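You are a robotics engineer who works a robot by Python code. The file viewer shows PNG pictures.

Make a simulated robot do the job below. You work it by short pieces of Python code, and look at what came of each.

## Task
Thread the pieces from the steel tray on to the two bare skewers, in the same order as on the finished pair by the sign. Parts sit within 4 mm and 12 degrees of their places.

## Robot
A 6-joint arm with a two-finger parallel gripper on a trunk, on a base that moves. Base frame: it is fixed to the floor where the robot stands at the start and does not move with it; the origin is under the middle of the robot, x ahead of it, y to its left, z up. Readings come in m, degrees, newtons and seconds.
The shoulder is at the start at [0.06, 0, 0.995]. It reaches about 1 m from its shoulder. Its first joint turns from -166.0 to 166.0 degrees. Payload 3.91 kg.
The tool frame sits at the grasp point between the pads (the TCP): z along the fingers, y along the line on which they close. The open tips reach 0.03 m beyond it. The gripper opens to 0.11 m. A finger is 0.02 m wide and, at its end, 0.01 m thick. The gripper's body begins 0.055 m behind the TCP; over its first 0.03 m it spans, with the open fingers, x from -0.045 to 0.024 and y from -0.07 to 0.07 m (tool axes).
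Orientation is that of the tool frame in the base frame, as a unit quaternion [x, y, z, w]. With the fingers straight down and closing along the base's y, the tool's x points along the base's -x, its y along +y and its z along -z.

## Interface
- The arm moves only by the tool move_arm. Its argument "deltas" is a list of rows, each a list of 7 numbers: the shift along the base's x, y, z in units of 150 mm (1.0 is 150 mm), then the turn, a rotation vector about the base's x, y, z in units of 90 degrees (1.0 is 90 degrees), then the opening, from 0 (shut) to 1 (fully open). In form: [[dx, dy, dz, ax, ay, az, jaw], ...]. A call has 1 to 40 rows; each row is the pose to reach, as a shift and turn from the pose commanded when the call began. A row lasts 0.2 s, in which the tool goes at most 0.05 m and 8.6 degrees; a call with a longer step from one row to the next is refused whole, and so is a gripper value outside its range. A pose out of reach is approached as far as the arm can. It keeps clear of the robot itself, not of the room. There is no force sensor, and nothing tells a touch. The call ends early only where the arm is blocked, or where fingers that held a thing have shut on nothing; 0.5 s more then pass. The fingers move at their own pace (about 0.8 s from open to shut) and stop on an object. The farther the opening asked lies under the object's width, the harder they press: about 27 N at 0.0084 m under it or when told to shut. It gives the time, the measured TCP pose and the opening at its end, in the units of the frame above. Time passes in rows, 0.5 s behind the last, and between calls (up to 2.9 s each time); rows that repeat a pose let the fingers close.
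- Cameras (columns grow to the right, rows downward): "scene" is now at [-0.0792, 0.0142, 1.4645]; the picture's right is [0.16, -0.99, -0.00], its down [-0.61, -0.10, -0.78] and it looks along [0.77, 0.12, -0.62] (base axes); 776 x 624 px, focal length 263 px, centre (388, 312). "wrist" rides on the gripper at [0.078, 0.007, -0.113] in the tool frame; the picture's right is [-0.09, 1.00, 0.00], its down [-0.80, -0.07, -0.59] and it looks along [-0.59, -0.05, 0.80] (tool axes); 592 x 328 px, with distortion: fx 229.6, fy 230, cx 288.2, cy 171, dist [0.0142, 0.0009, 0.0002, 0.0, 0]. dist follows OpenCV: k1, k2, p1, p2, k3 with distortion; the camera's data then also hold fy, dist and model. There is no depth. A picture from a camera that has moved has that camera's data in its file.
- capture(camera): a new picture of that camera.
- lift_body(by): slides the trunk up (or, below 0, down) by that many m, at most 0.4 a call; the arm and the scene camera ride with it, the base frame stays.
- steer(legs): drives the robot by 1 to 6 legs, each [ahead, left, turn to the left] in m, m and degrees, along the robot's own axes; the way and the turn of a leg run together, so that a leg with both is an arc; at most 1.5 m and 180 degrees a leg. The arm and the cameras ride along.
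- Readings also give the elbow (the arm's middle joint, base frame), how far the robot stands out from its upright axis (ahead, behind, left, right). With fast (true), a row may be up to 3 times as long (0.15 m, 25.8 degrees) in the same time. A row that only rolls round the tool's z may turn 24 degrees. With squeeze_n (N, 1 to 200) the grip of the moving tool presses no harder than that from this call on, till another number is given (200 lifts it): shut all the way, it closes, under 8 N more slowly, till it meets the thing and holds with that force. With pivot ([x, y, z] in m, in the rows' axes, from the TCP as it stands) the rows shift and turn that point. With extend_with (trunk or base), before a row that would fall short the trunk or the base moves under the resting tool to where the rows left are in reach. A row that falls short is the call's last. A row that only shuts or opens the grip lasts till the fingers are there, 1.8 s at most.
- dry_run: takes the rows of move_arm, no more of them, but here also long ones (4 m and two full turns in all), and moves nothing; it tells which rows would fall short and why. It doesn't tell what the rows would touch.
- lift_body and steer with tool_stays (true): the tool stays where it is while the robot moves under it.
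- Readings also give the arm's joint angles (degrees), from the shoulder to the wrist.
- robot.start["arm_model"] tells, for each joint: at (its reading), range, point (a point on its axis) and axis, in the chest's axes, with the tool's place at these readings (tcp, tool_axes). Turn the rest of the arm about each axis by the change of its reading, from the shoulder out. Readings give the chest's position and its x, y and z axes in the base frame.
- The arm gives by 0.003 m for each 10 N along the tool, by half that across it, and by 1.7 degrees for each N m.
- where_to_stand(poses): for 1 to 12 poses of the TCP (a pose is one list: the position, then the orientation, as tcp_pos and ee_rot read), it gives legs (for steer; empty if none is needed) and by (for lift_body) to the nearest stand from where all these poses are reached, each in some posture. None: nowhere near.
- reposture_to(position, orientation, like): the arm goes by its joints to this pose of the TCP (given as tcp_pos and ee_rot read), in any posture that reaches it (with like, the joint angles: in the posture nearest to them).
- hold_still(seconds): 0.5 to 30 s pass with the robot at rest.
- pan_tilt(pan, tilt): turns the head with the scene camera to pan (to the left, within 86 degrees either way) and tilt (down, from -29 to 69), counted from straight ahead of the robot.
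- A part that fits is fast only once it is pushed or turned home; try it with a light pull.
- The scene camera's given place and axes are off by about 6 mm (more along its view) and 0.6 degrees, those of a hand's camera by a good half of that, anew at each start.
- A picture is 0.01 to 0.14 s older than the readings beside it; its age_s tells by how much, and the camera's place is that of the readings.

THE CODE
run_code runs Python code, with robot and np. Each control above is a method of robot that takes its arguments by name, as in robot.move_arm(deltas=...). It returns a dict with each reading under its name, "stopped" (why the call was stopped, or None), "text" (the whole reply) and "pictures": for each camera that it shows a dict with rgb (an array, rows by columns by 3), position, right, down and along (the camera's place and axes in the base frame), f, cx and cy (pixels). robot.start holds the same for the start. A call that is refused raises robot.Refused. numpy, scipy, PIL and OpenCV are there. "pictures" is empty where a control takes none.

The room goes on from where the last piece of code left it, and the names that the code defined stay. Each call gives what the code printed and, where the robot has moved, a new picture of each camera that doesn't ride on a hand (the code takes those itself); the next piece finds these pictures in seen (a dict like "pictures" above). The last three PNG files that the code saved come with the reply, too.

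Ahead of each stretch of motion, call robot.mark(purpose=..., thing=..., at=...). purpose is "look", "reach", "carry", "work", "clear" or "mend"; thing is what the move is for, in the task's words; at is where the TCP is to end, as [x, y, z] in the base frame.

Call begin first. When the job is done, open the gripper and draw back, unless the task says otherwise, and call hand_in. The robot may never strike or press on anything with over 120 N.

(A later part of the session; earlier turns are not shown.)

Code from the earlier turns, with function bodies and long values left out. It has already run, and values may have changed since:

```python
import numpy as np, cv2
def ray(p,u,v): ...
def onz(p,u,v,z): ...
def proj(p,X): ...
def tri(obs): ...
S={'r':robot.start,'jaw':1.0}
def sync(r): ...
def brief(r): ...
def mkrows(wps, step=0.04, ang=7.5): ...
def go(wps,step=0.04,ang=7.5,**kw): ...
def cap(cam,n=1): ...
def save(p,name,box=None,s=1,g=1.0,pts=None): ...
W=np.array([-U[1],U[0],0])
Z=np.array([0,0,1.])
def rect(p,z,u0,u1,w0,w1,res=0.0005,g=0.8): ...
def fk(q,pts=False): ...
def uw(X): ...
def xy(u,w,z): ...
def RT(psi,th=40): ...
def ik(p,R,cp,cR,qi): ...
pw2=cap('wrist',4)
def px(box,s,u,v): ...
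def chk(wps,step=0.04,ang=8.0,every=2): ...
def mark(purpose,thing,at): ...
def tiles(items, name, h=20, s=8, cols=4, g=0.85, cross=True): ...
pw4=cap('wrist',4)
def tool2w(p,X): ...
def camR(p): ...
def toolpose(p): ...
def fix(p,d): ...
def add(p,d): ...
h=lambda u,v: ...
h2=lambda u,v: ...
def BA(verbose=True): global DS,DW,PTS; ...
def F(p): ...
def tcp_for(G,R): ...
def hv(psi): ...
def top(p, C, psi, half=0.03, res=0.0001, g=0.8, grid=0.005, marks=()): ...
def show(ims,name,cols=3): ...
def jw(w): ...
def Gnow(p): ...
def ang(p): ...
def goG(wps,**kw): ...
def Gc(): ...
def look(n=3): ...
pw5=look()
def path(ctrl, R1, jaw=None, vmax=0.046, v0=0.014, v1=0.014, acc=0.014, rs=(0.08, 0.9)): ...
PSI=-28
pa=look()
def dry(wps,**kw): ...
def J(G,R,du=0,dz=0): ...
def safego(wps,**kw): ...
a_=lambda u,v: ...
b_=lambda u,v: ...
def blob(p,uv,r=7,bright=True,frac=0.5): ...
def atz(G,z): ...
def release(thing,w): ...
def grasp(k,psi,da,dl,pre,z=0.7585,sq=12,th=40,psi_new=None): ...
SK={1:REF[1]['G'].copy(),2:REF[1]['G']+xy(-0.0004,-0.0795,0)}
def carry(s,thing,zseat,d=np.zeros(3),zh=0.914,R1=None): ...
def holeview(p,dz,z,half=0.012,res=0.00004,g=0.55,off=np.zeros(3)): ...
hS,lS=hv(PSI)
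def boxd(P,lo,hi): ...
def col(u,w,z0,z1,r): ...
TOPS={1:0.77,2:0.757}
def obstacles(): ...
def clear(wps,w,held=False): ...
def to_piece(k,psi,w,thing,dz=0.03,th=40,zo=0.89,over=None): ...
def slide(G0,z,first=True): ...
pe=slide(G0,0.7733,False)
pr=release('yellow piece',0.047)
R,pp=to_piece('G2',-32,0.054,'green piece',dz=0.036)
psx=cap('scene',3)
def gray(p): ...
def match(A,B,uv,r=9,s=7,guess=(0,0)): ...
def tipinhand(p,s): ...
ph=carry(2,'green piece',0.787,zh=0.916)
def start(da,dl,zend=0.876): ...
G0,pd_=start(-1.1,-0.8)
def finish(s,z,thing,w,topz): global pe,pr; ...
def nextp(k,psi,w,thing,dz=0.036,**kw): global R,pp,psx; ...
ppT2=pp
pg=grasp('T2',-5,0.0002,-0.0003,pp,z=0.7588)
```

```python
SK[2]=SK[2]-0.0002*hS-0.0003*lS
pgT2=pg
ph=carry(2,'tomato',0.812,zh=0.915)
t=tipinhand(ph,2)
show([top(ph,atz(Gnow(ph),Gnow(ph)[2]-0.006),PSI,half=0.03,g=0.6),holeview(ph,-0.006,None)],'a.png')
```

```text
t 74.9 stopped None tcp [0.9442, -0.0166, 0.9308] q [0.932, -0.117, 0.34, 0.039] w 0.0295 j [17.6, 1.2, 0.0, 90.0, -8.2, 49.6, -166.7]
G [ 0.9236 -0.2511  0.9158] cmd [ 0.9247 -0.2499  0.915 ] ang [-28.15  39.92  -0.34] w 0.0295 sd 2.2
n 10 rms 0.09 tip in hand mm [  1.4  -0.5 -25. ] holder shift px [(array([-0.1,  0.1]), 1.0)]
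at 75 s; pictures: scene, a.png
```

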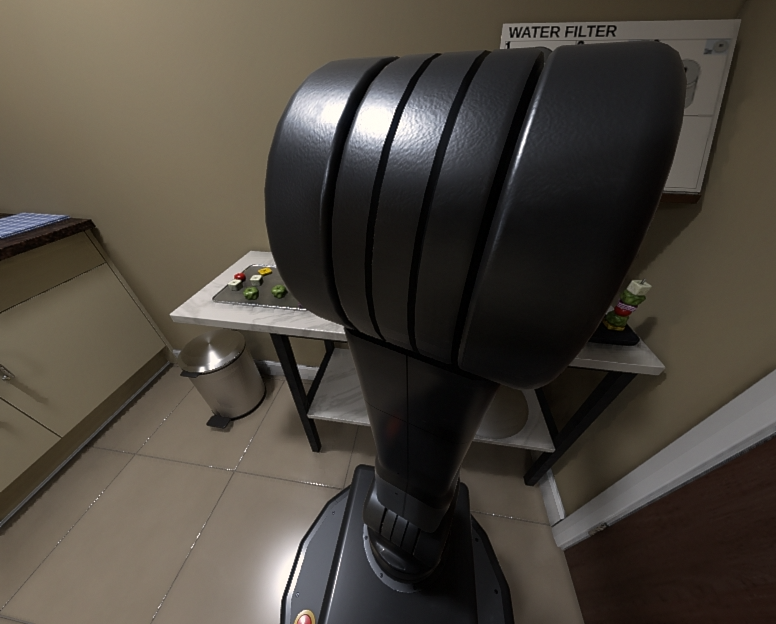

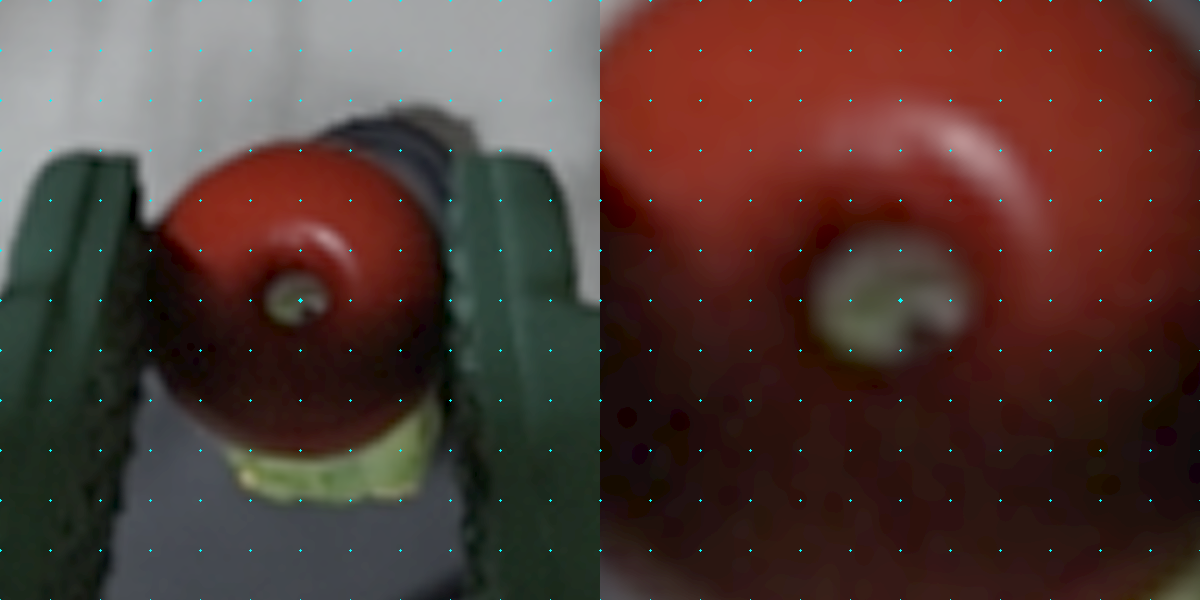

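```python
G0,pd_=start(0.7,-0.6)
def v2(*ps,dz=0.0): show([top(p,atz(Gnow(p),Gnow(p)[2]+dz),PSI,half=0.03,g=0.6,res=0.00012) for p in ps],'a.png')
v2(ph,pd_)
```

```text
t 76.4 stopped None tcp [0.9452, -0.0175, 0.8914] q [0.932, -0.116, 0.34, 0.039] w 0.0295 j [17.8, 2.3, 0.0, 95.5, -9.0, 42.8, -165.6]
G [ 0.9243 -0.2525  0.8766] cmd [ 0.9251 -0.2507  0.876 ] ang [-28.05  40.08  -0.39] w 0.0295 sd 1.8
at 76 s; pictures: scene, a.png
```

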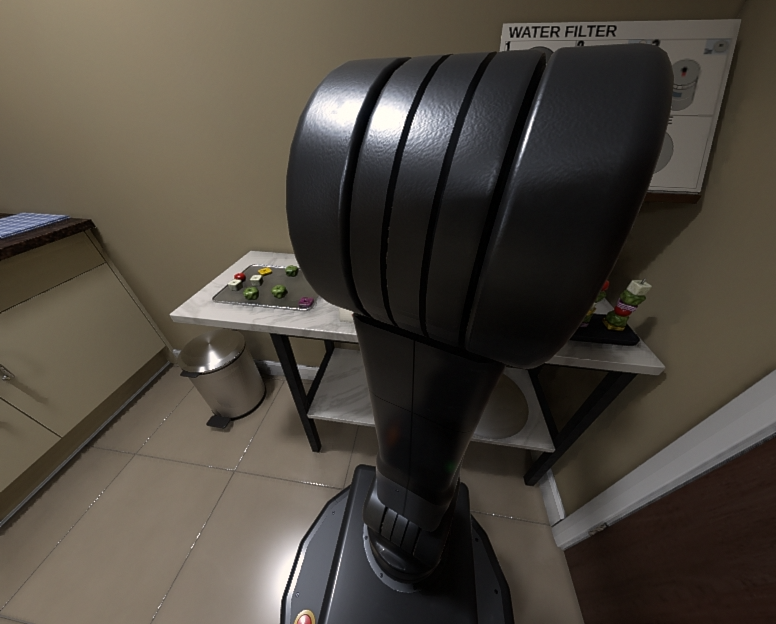

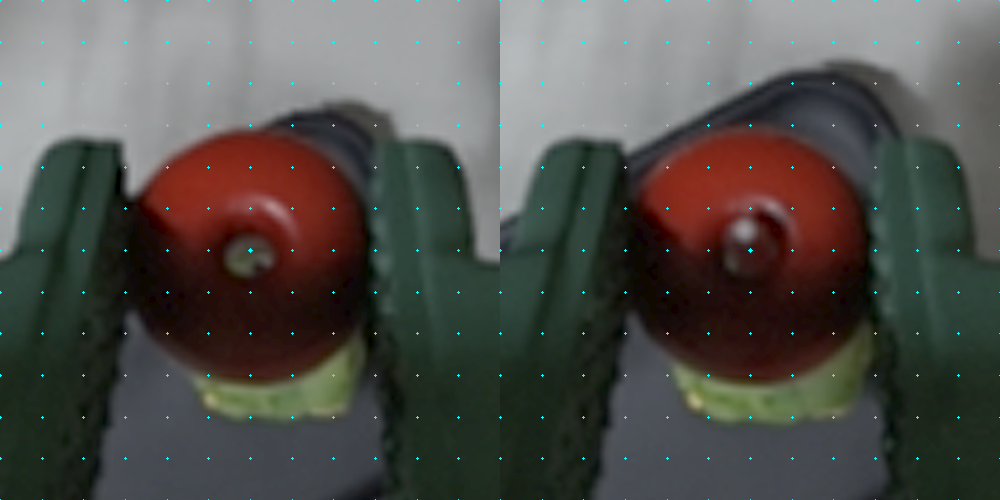

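```python
finish(2,0.813,'tomato',0.048,0.817)
nextp('O2',-1,0.047,'onion piece',dz=0.03)
```

```text
t 77.6 stopped None tcp [0.9458, -0.0173, 0.8269] q [0.932, -0.117, 0.339, 0.041] w 0.0295 j [17.8, 5.5, 0.0, 103.7, -11.8, 31.8, -162.0]
G [ 0.9255 -0.2516  0.8129] cmd [ 0.9251 -0.2507  0.813 ] ang [-28.23  39.85  -0.21] w 0.0295 sd 0.8
t 78.3 stopped None tcp [0.9449, -0.0174, 0.8291] q [0.932, -0.117, 0.339, 0.041] w 0.0485 j [17.8, 5.5, 0.0, 103.5, -11.6, 31.9, -162.2]
G [ 0.9264 -0.2519  0.8139] cmd [ 0.9251 -0.2507  0.813 ] ang [-28.13  39.94  -0.35] w 0.0485 sd 4.0
clear {'s1': (0.014, 0), 's2': (0.022, 3), 'f1': (0.078, 0), 'tamper': (0.05, 15), 'filter': (0.033, 8), 'sign': (0.065, 18), 'stack1': (0.043, 0), 'stack2': (0.003, 0)}
t 83.1 stopped None tcp [0.7958, 0.5058, 0.8043] q [0.933, 0.105, 0.342, -0.039] w 0.0485 j [-59.0, 18.4, 0.0, 99.1, -46.7, 49.9, -93.1]
G [0.9094 0.2976 0.7896] cmd [0.9083 0.3002 0.789 ] ang [-0.98 40.24 -0.07] w 0.0485 sd 3.9
at 83 s; pictures: scene, c.png, b.png, a.png
```

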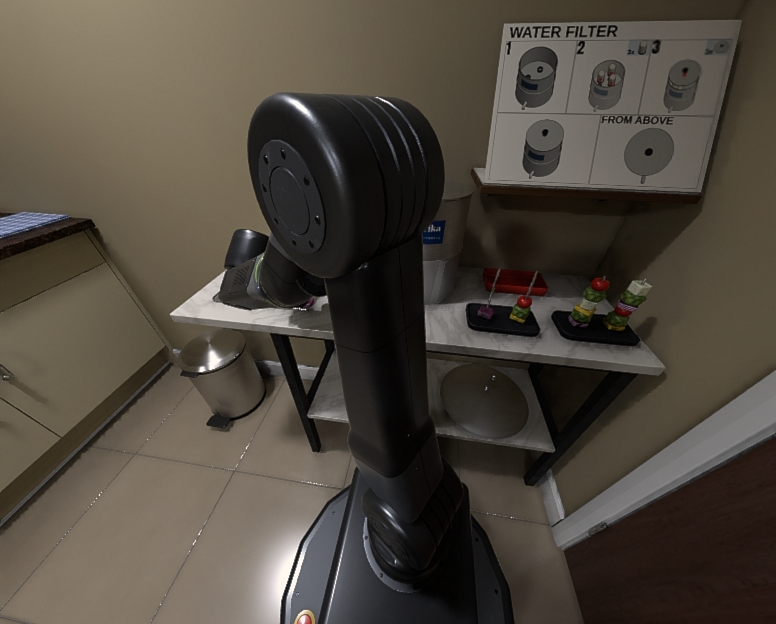

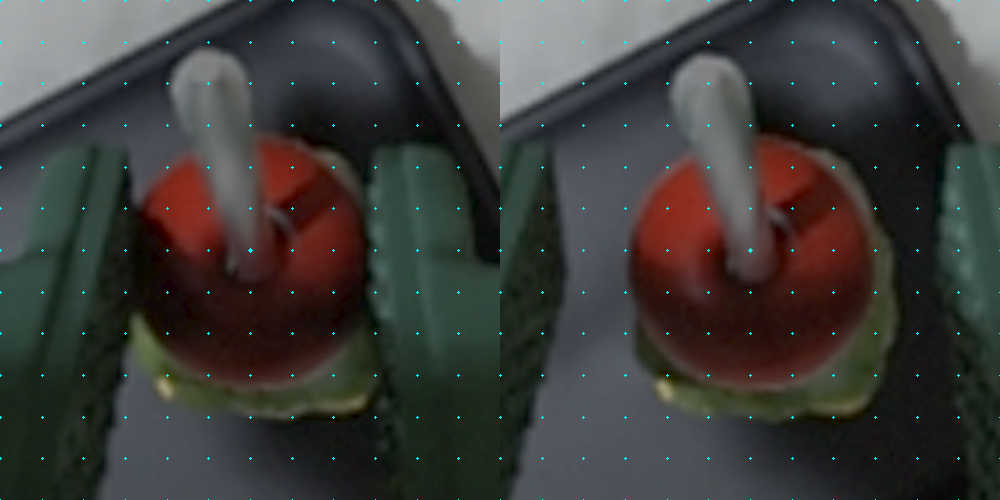

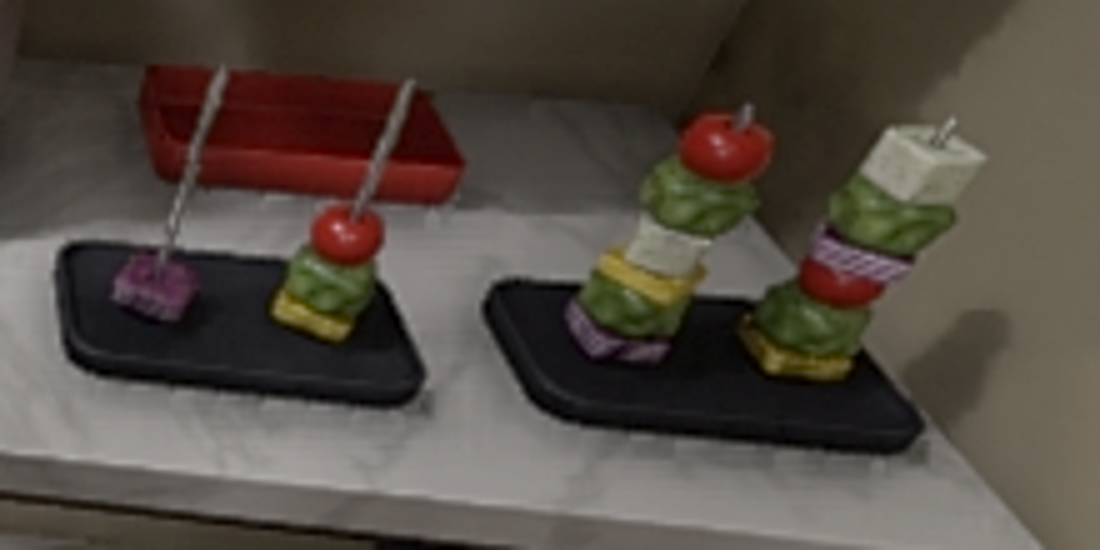

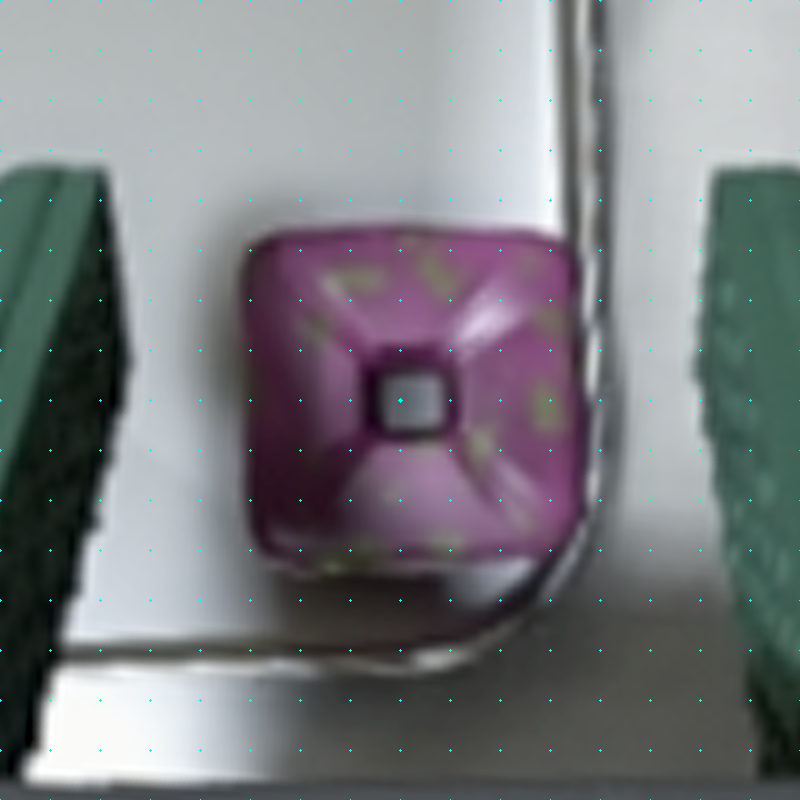

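```python
ppO2=pp
pg=grasp('O2',-1,0.0003,-0.0012,pp,z=0.7605,psi_new=-0.5)
show([top(pg,atz(Gnow(pg),Gnow(pg)[2]-0.006),-1,half=0.03,g=0.7),holeview(pg,-0.013,None)],'a.png')
```

```text
t 89.1 stopped None tcp [0.7952, 0.5081, 0.7769] q [0.932, 0.111, 0.341, -0.043] w 0.0364 j [-58.6, 20.3, 0.0, 102.2, -50.0, 45.9, -88.9]
G [0.9086 0.299  0.7608] cmd [0.9075 0.3015 0.7605] ang [-0.39 40.21 -0.18] w 0.0364 sd 7.4
at 90 s; pictures: scene, a.png
```

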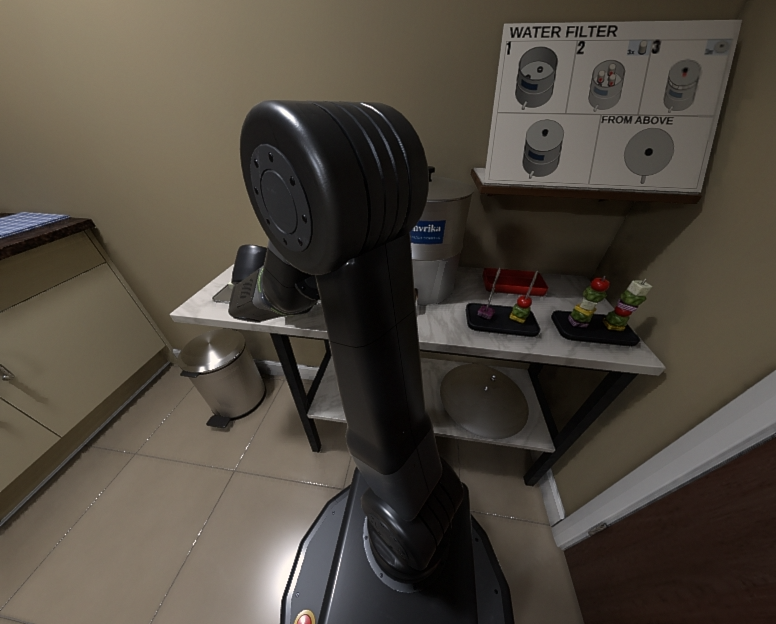

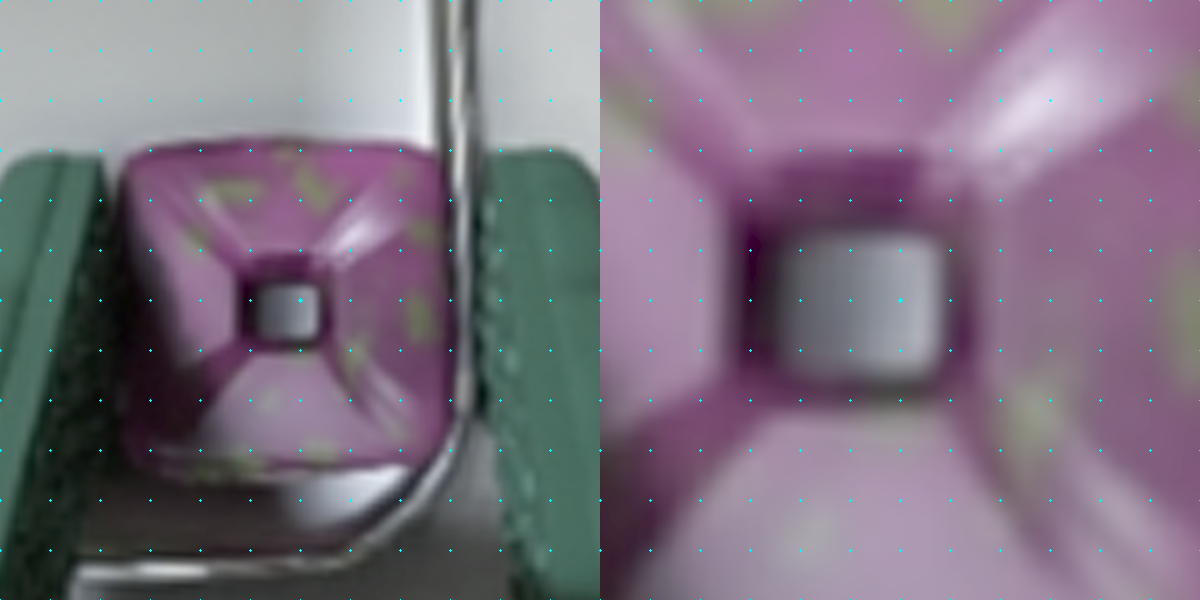

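```python
pgO=cap('wrist',4)
Cr=xy(0.945,0.283,0.748)
show([top(p,Cr,0,half=0.025,res=0.0001) for p in (pa,pw2,pgO,ppO2,pw4,pw5)],'a.png')
for p in (pa,pw2,pgO,ppO2,pw4,pw5):
    c=uw(F(p)['position']);print(c,(c[1]-.283)/(c[2]-.748))
save(pgO,'b.png',(220,60,400,210),6,0.8)
save(pa,'c.png',(60,200,140,290),10,0.8)
```

```text
[ 0.8605 -0.0152  1.0943] -0.8612742784295883
[0.7929 0.2613 1.132 ] -0.056575798097728676
[0.8847 0.2925 0.9136] 0.05732783513002678
[0.8853 0.2916 0.9424] 0.044216421043870996
[0.9598 0.4423 0.9985] 0.6358651805071742
[0.9738 0.429  0.9382] 0.7679377588984709
at 92 s; pictures: a.png, b.png, c.png
```

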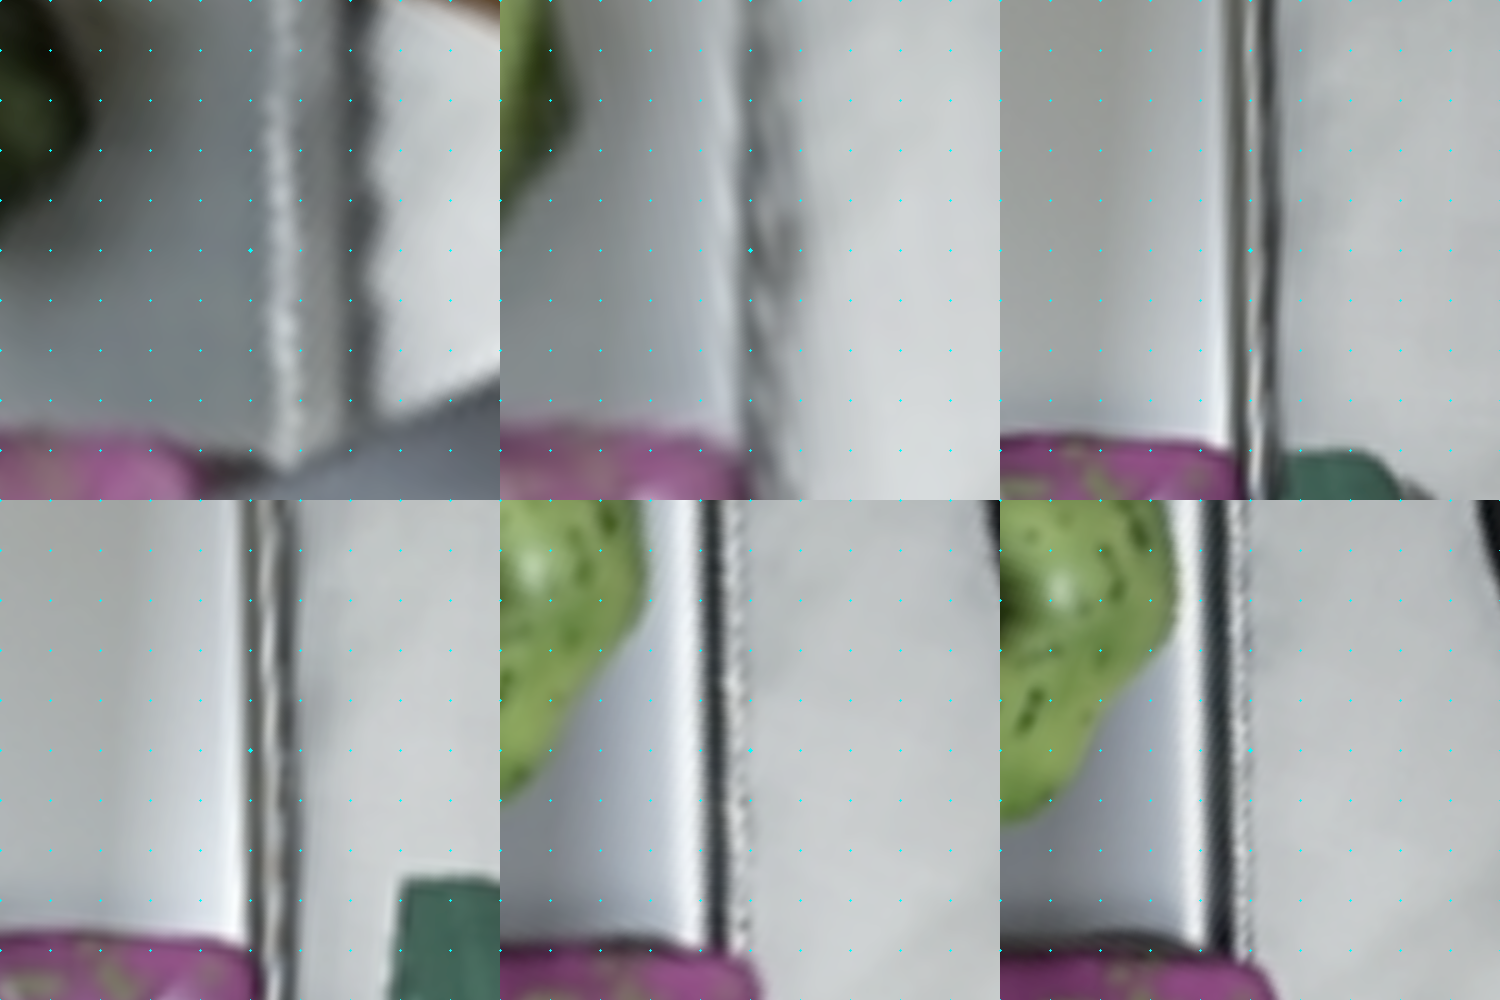

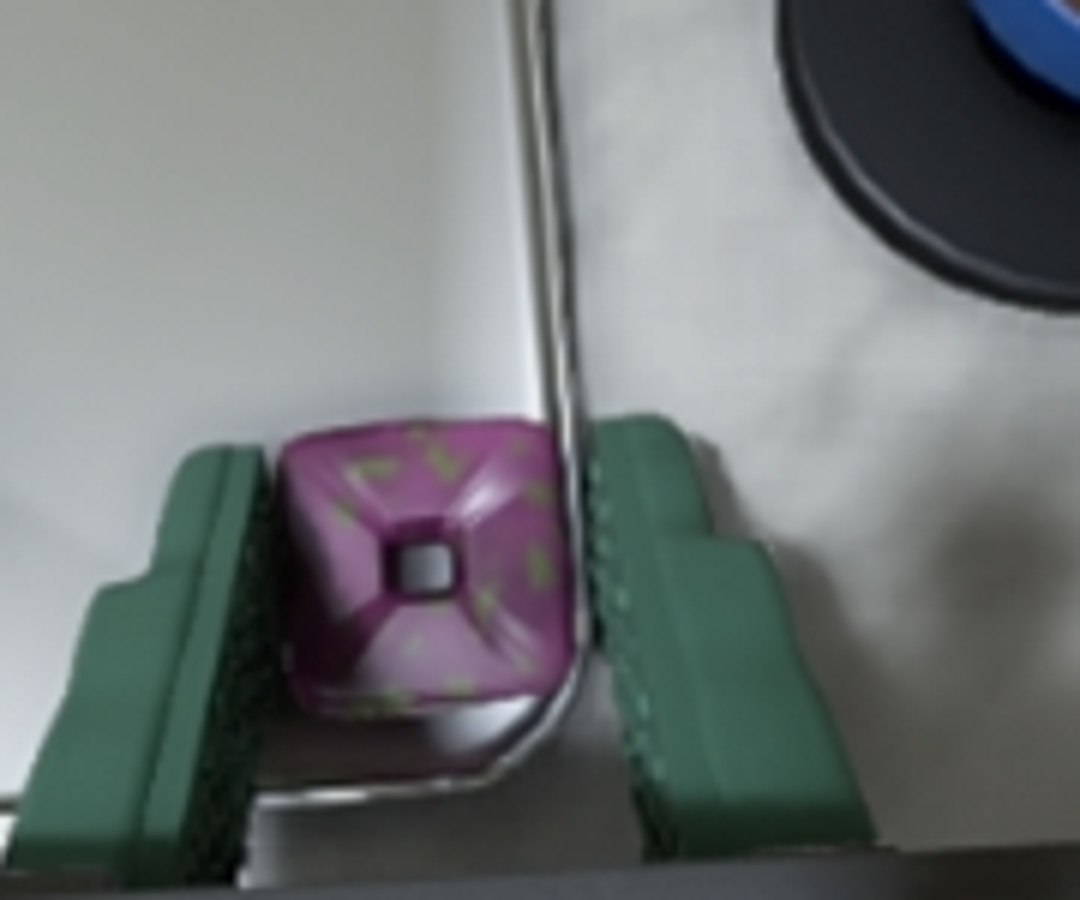

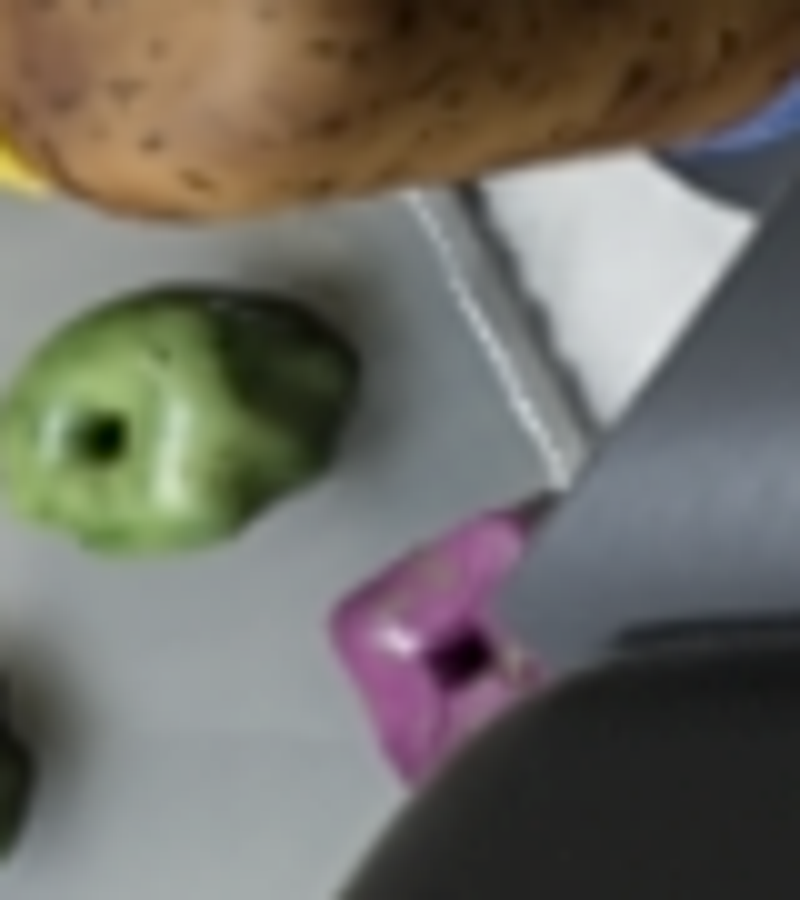

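```python
G=Gc();R=S['R'];G1=G+0.0043*Z+0.0014*W
mark('mend','onion piece',tcp_for(G1,R))
goG([(G,R,jw(0.044)),(G1,R,None),(G1,R,0.0)],squeeze_n=12);pg=look()
show([top(pg,atz(Gnow(pg),Gnow(pg)[2]-0.010),-1,half=0.03,g=0.7),holeview(pg,-0.016,None)],'a.png')
```

```text
t 94.3 stopped None tcp [0.7951, 0.5084, 0.78] q [0.933, 0.11, 0.341, -0.041] w 0.0334 j [-58.8, 20.2, 0.0, 101.4, -49.2, 46.8, -89.8]
G [0.9084 0.3    0.7649] cmd [0.9075 0.3029 0.7648] ang [-0.4  40.15  0.08] w 0.0334 sd 1.5
at 94 s; pictures: scene, a.png
```

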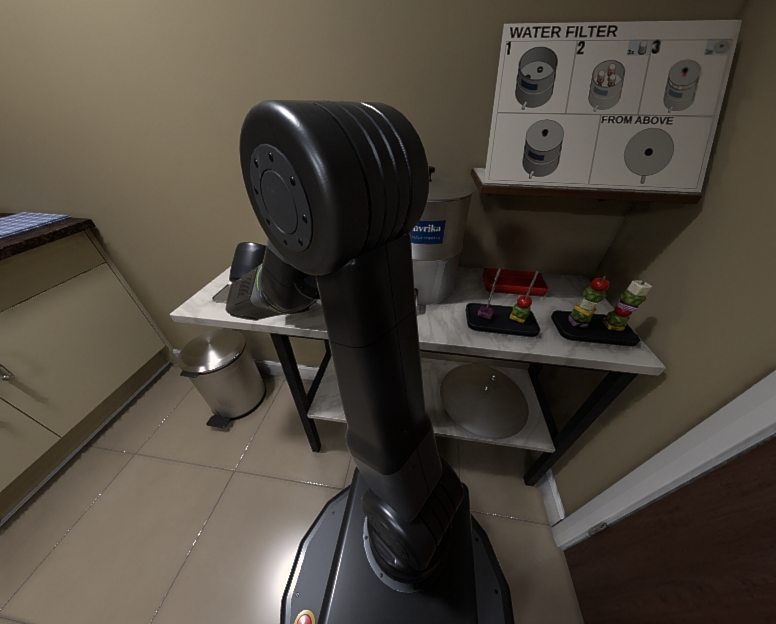

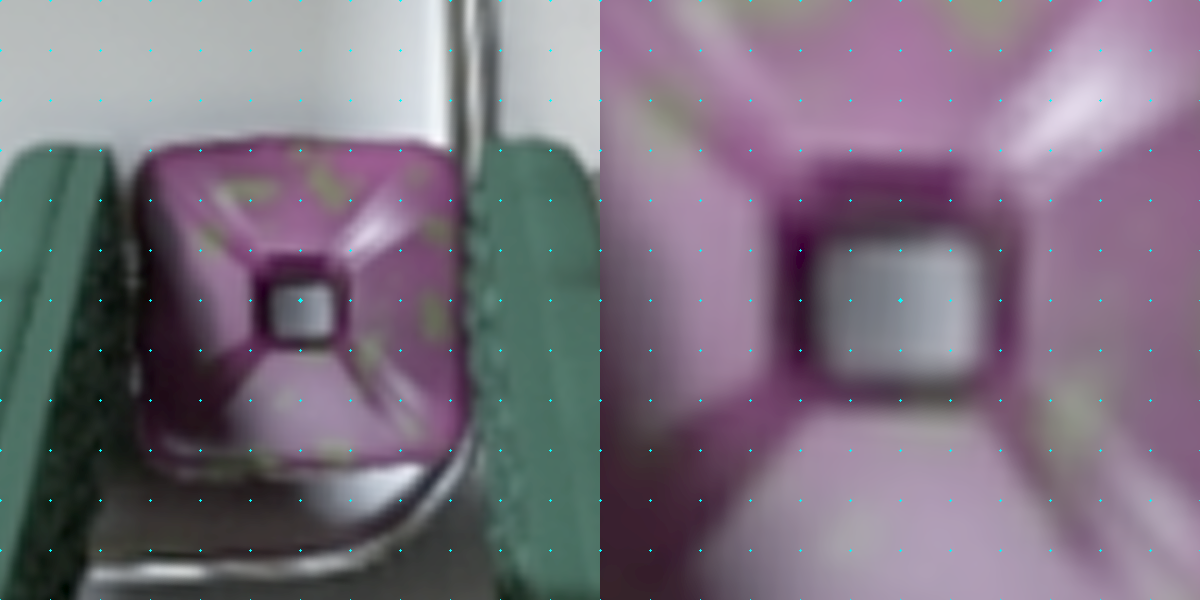

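```python
SK[2]=SK[2]+0.0004*hS-0.0003*lS
ph=carry(2,'onion piece',0.842,zh=0.920)
t=tipinhand(ph,2)
show([top(ph,atz(Gnow(ph),Gnow(ph)[2]-0.010),PSI,half=0.03,g=0.6),holeview(ph,-0.016,None)],'a.png')
```

```text
t 98.9 stopped None tcp [0.9438, -0.0184, 0.9361] q [0.932, -0.117, 0.341, 0.039] w 0.0334 j [17.7, 1.2, 0.0, 89.2, -8.1, 50.1, -166.7]
G [ 0.9244 -0.2535  0.9205] cmd [ 0.9249 -0.2503  0.92  ] ang [-28.21  40.02  -0.28] w 0.0334 sd 1.6
n 10 rms 0.14 tip in hand mm [ -0.2  -0.1 -29.7] holder shift px [(array([-0.1,  0.2]), 0.99)]
at 99 s; pictures: scene, a.png
```

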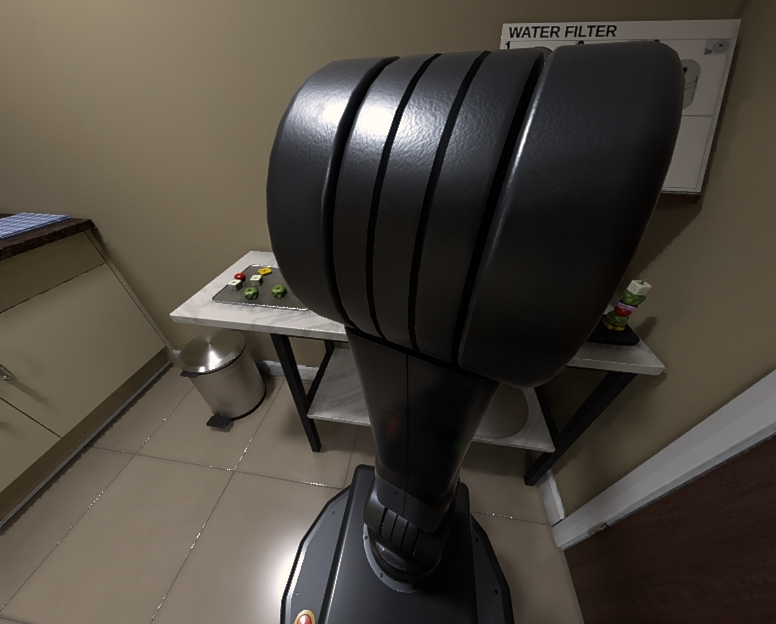

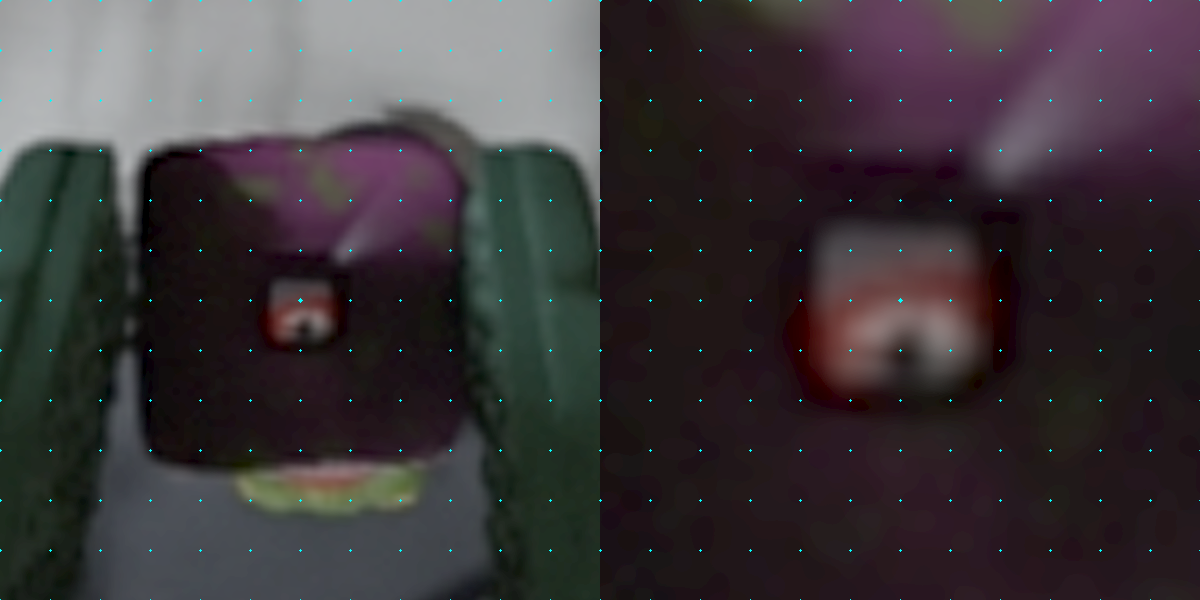

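```python
G0=Gc().copy()
pe=slide(G0,0.8442)
v2(ph,pe,dz=-0.01)
show([top(p,PTS[k],0,res=0.00012) for p,k in [(ppO2,'G3'),(ppT2,'G3'),(ppT2,'G4'),(ppT2,'P2'),(ppT2,'P1'),(pw5,'G1')]],'b.png')
```

```text
t 100.7 stopped None tcp [0.9458, -0.0182, 0.859] q [0.932, -0.117, 0.341, 0.039] w 0.0334 j [17.8, 3.8, 0.0, 99.7, -10.2, 37.3, -163.9]
G [ 0.9251 -0.2538  0.8448] cmd [ 0.9249 -0.2503  0.8442] ang [-28.21  40.06  -0.35] w 0.0334 sd 1.5
at 101 s; pictures: scene, a.png, b.png
```

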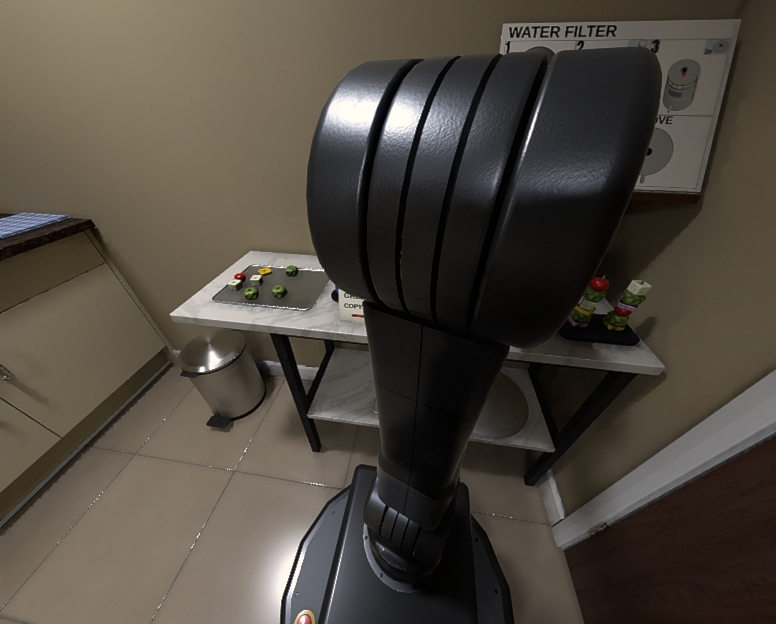

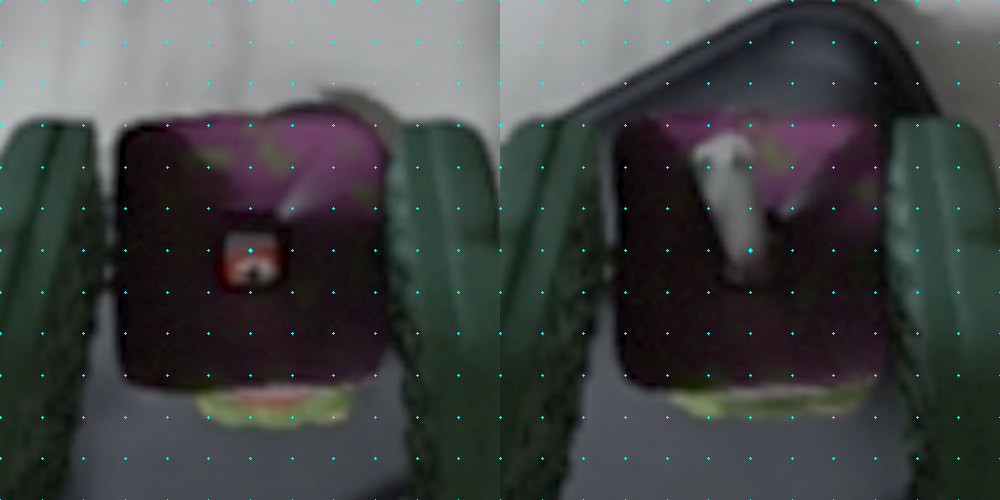

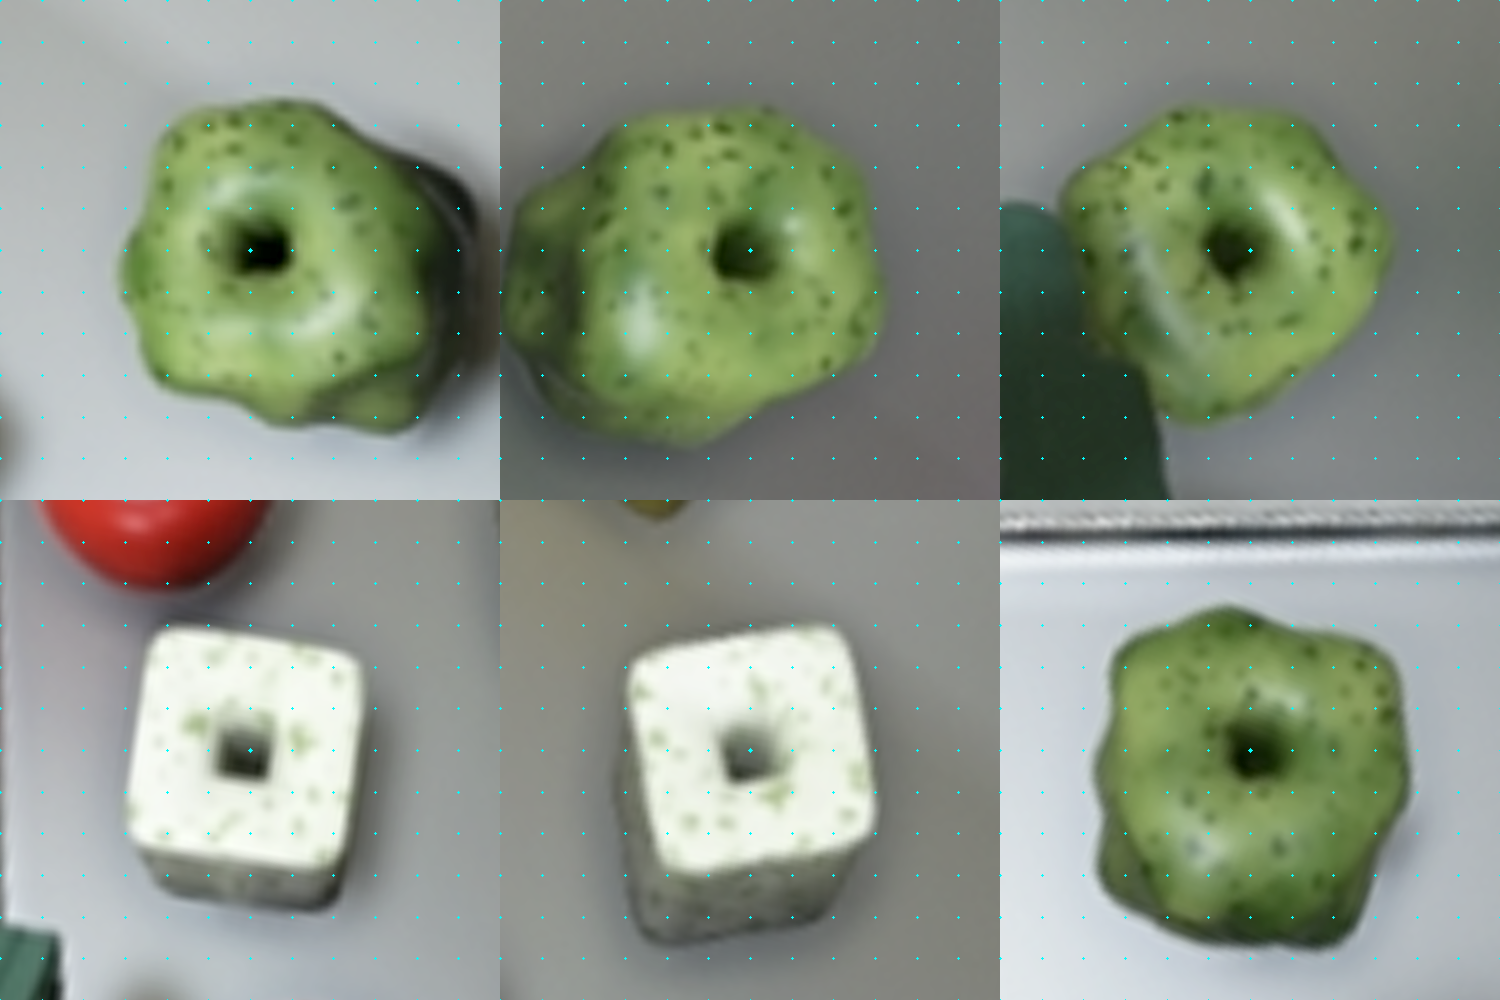

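```python
def letgo(s,thing,w,topz):
    global pr
    pr=release(thing,w);TOPS[s]=topz
    show([top(p,atz(Gnow(p),topz),PSI,half=0.03,g=0.6,res=0.00012) for p in (pe,pr)],'c.png')
letgo(2,'onion piece',0.054,0.832)
nextp('G3',-10,0.054,'green piece')
```

```text
t 101.5 stopped None tcp [0.9458, -0.018, 0.8594] q [0.932, -0.118, 0.34, 0.04] w 0.0547 j [17.8, 3.7, 0.0, 99.7, -10.2, 37.3, -163.8]
G [ 0.9252 -0.2535  0.8452] cmd [ 0.9249 -0.2503  0.8442] ang [-28.21  40.04  -0.36] w 0.0547 sd 1.6
clear {'s1': (0.023, 1), 's2': (0.025, 2), 'f1': (0.076, 0), 'tamper': (0.047, 12), 'filter': (0.029, 7), 'sign': (0.073, 13), 'stack1': (0.068, 0), 'stack2': (0.007, 0)}
t 106.5 stopped None tcp [0.8018, 0.6031, 0.8106] q [0.939, 0.03, 0.342, -0.014] w 0.0547 j [-62.8, 31.3, 0.0, 79.0, -43.1, 63.2, -89.3]
G [0.937  0.3881 0.7955] cmd [0.9367 0.3902 0.795 ] ang [-10.2   39.9   -0.23] w 0.0547 sd 5.0
at 107 s; pictures: scene, c.png, b.png, a.png
```

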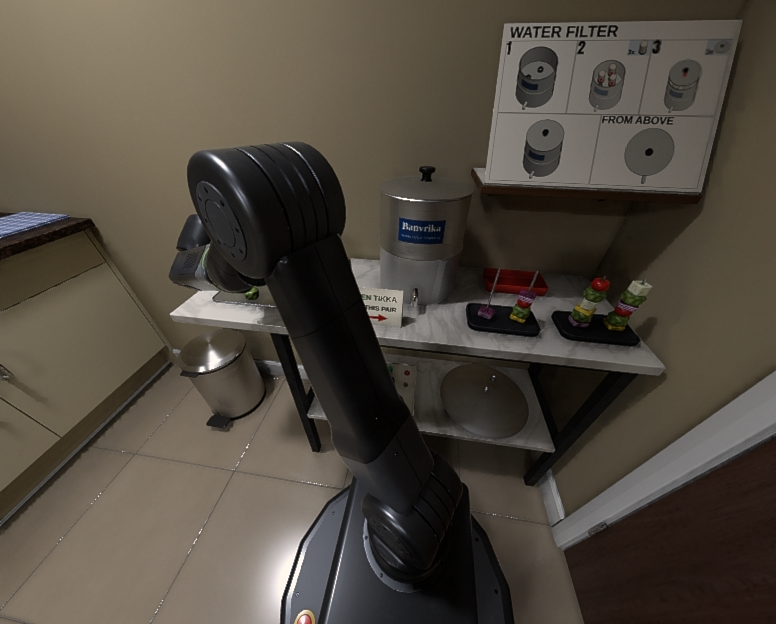

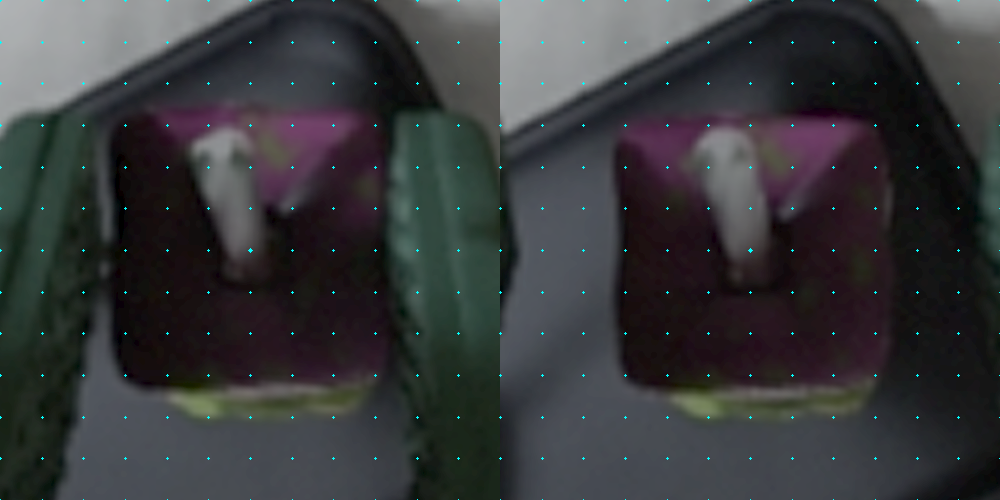

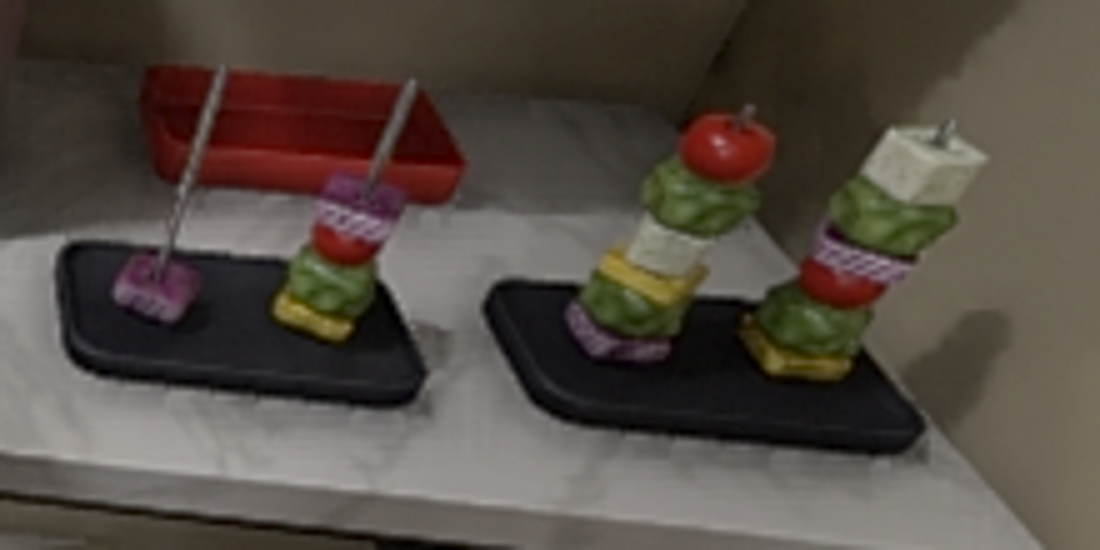

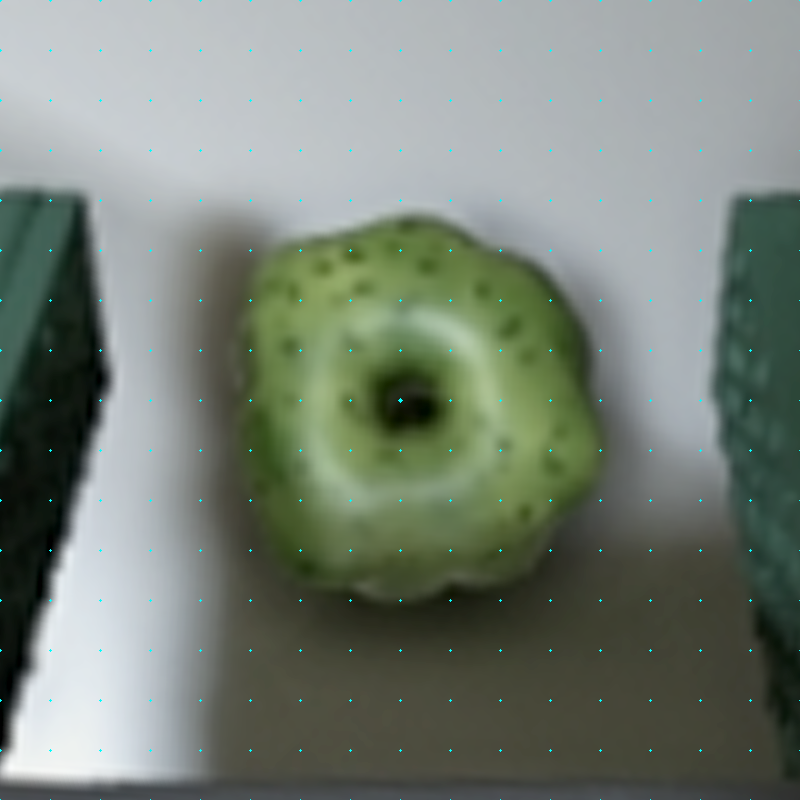

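```python
ppG3=pp
pg=grasp('G3',-10,0.0008,-0.0006,pp,z=0.7605)
def hv2(dz): show([top(pg,atz(Gnow(pg),Gnow(pg)[2]+dz),ang(pg)[0],half=0.03,g=0.7,res=0.00012),top(ph,atz(Gnow(ph),Gnow(ph)[2]+dz),PSI,half=0.03,g=0.6,res=0.00012),holeview(ph,dz,None,half=0.01)],'a.png')
assert 0.033<pg['w']<0.040
ph=carry(2,'green piece',0.852,zh=0.916)
t=tipinhand(ph,2);hv2(-0.006)
```

```text
t 108.9 stopped None tcp [0.8019, 0.6046, 0.7752] q [0.939, 0.031, 0.343, -0.012] w 0.0357 j [-62.7, 33.4, 0.0, 82.2, -45.6, 59.6, -85.1]
G [0.937  0.3892 0.7619] cmd [0.9372 0.3916 0.7605] ang [-10.18  40.27   0.01] w 0.0357 sd 5.6
t 113.7 stopped None tcp [0.9452, -0.0172, 0.9308] q [0.933, -0.114, 0.34, 0.041] w 0.0357 j [17.7, 1.3, 0.0, 89.8, -8.3, 49.5, -166.9]
G [ 0.9263 -0.2528  0.9175] cmd [ 0.9249 -0.2503  0.916 ] ang [-27.88  40.09  -0.04] w 0.0357 sd 1.1
n 10 rms 0.16 tip in hand mm [  0.6   0.  -25.7] holder shift px [(array([-0.2,  0.1]), 1.0)]
at 114 s; pictures: scene, a.png
```

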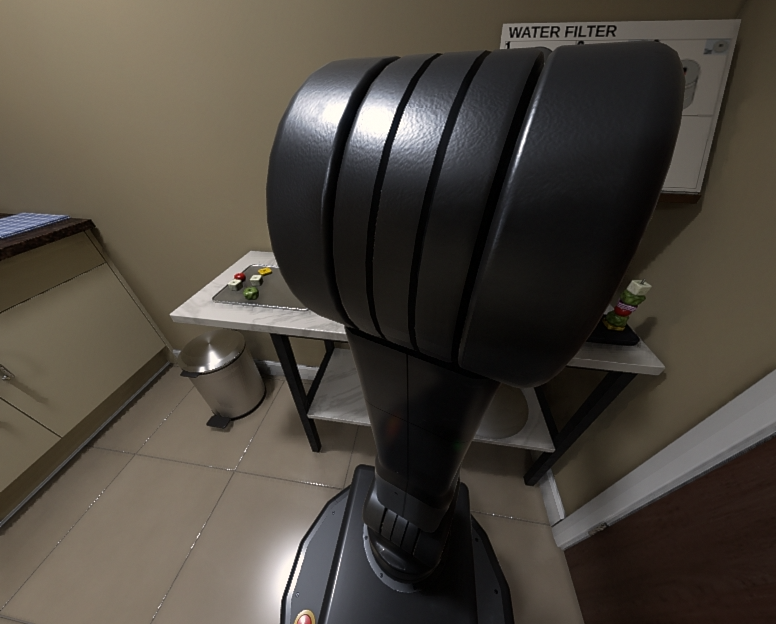

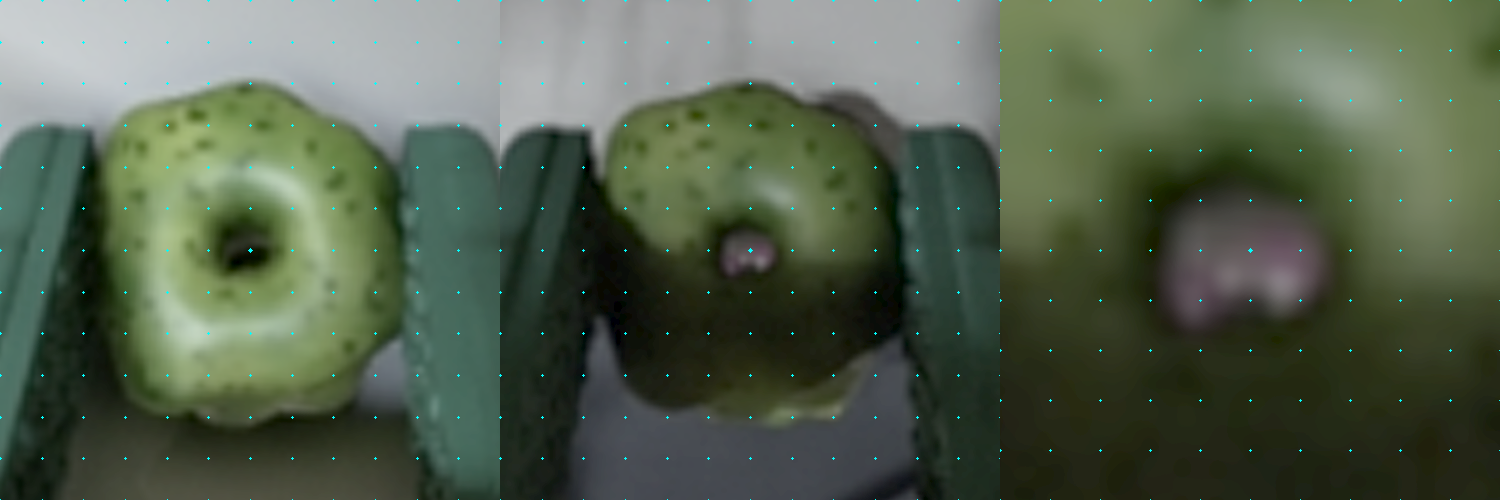

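```python
def inhand(a,b):
    # how far the held piece has moved in the picture (px)
    A,B=gray(a),gray(b);return [(np.round(m[0],1),round(m[1],2)) for m in (match(A,B,uv,r=7,s=4) for uv in ((277,142),(306,146),(292,168)))]
G0=Gc()+0.0005*hS
pe=slide(G0,0.8525);print(inhand(ph,pe))
v2(ph,pe,dz=0)
```

```text
t 115.6 stopped None tcp [0.9453, -0.0175, 0.8675] q [0.932, -0.115, 0.34, 0.041] w 0.0357 j [17.7, 3.3, 0.0, 98.7, -10.1, 38.7, -164.4]
G [ 0.9256 -0.2538  0.852 ] cmd [ 0.9254 -0.2506  0.8525] ang [-27.94  40.18  -0.02] w 0.0357 sd 2.8
[(array([-0.2,  0.2]), 0.91), (array([3. , 3.2]), 0.51), (array([ 0. , -0.2]), 0.63)]
at 116 s; pictures: scene, a.png
```

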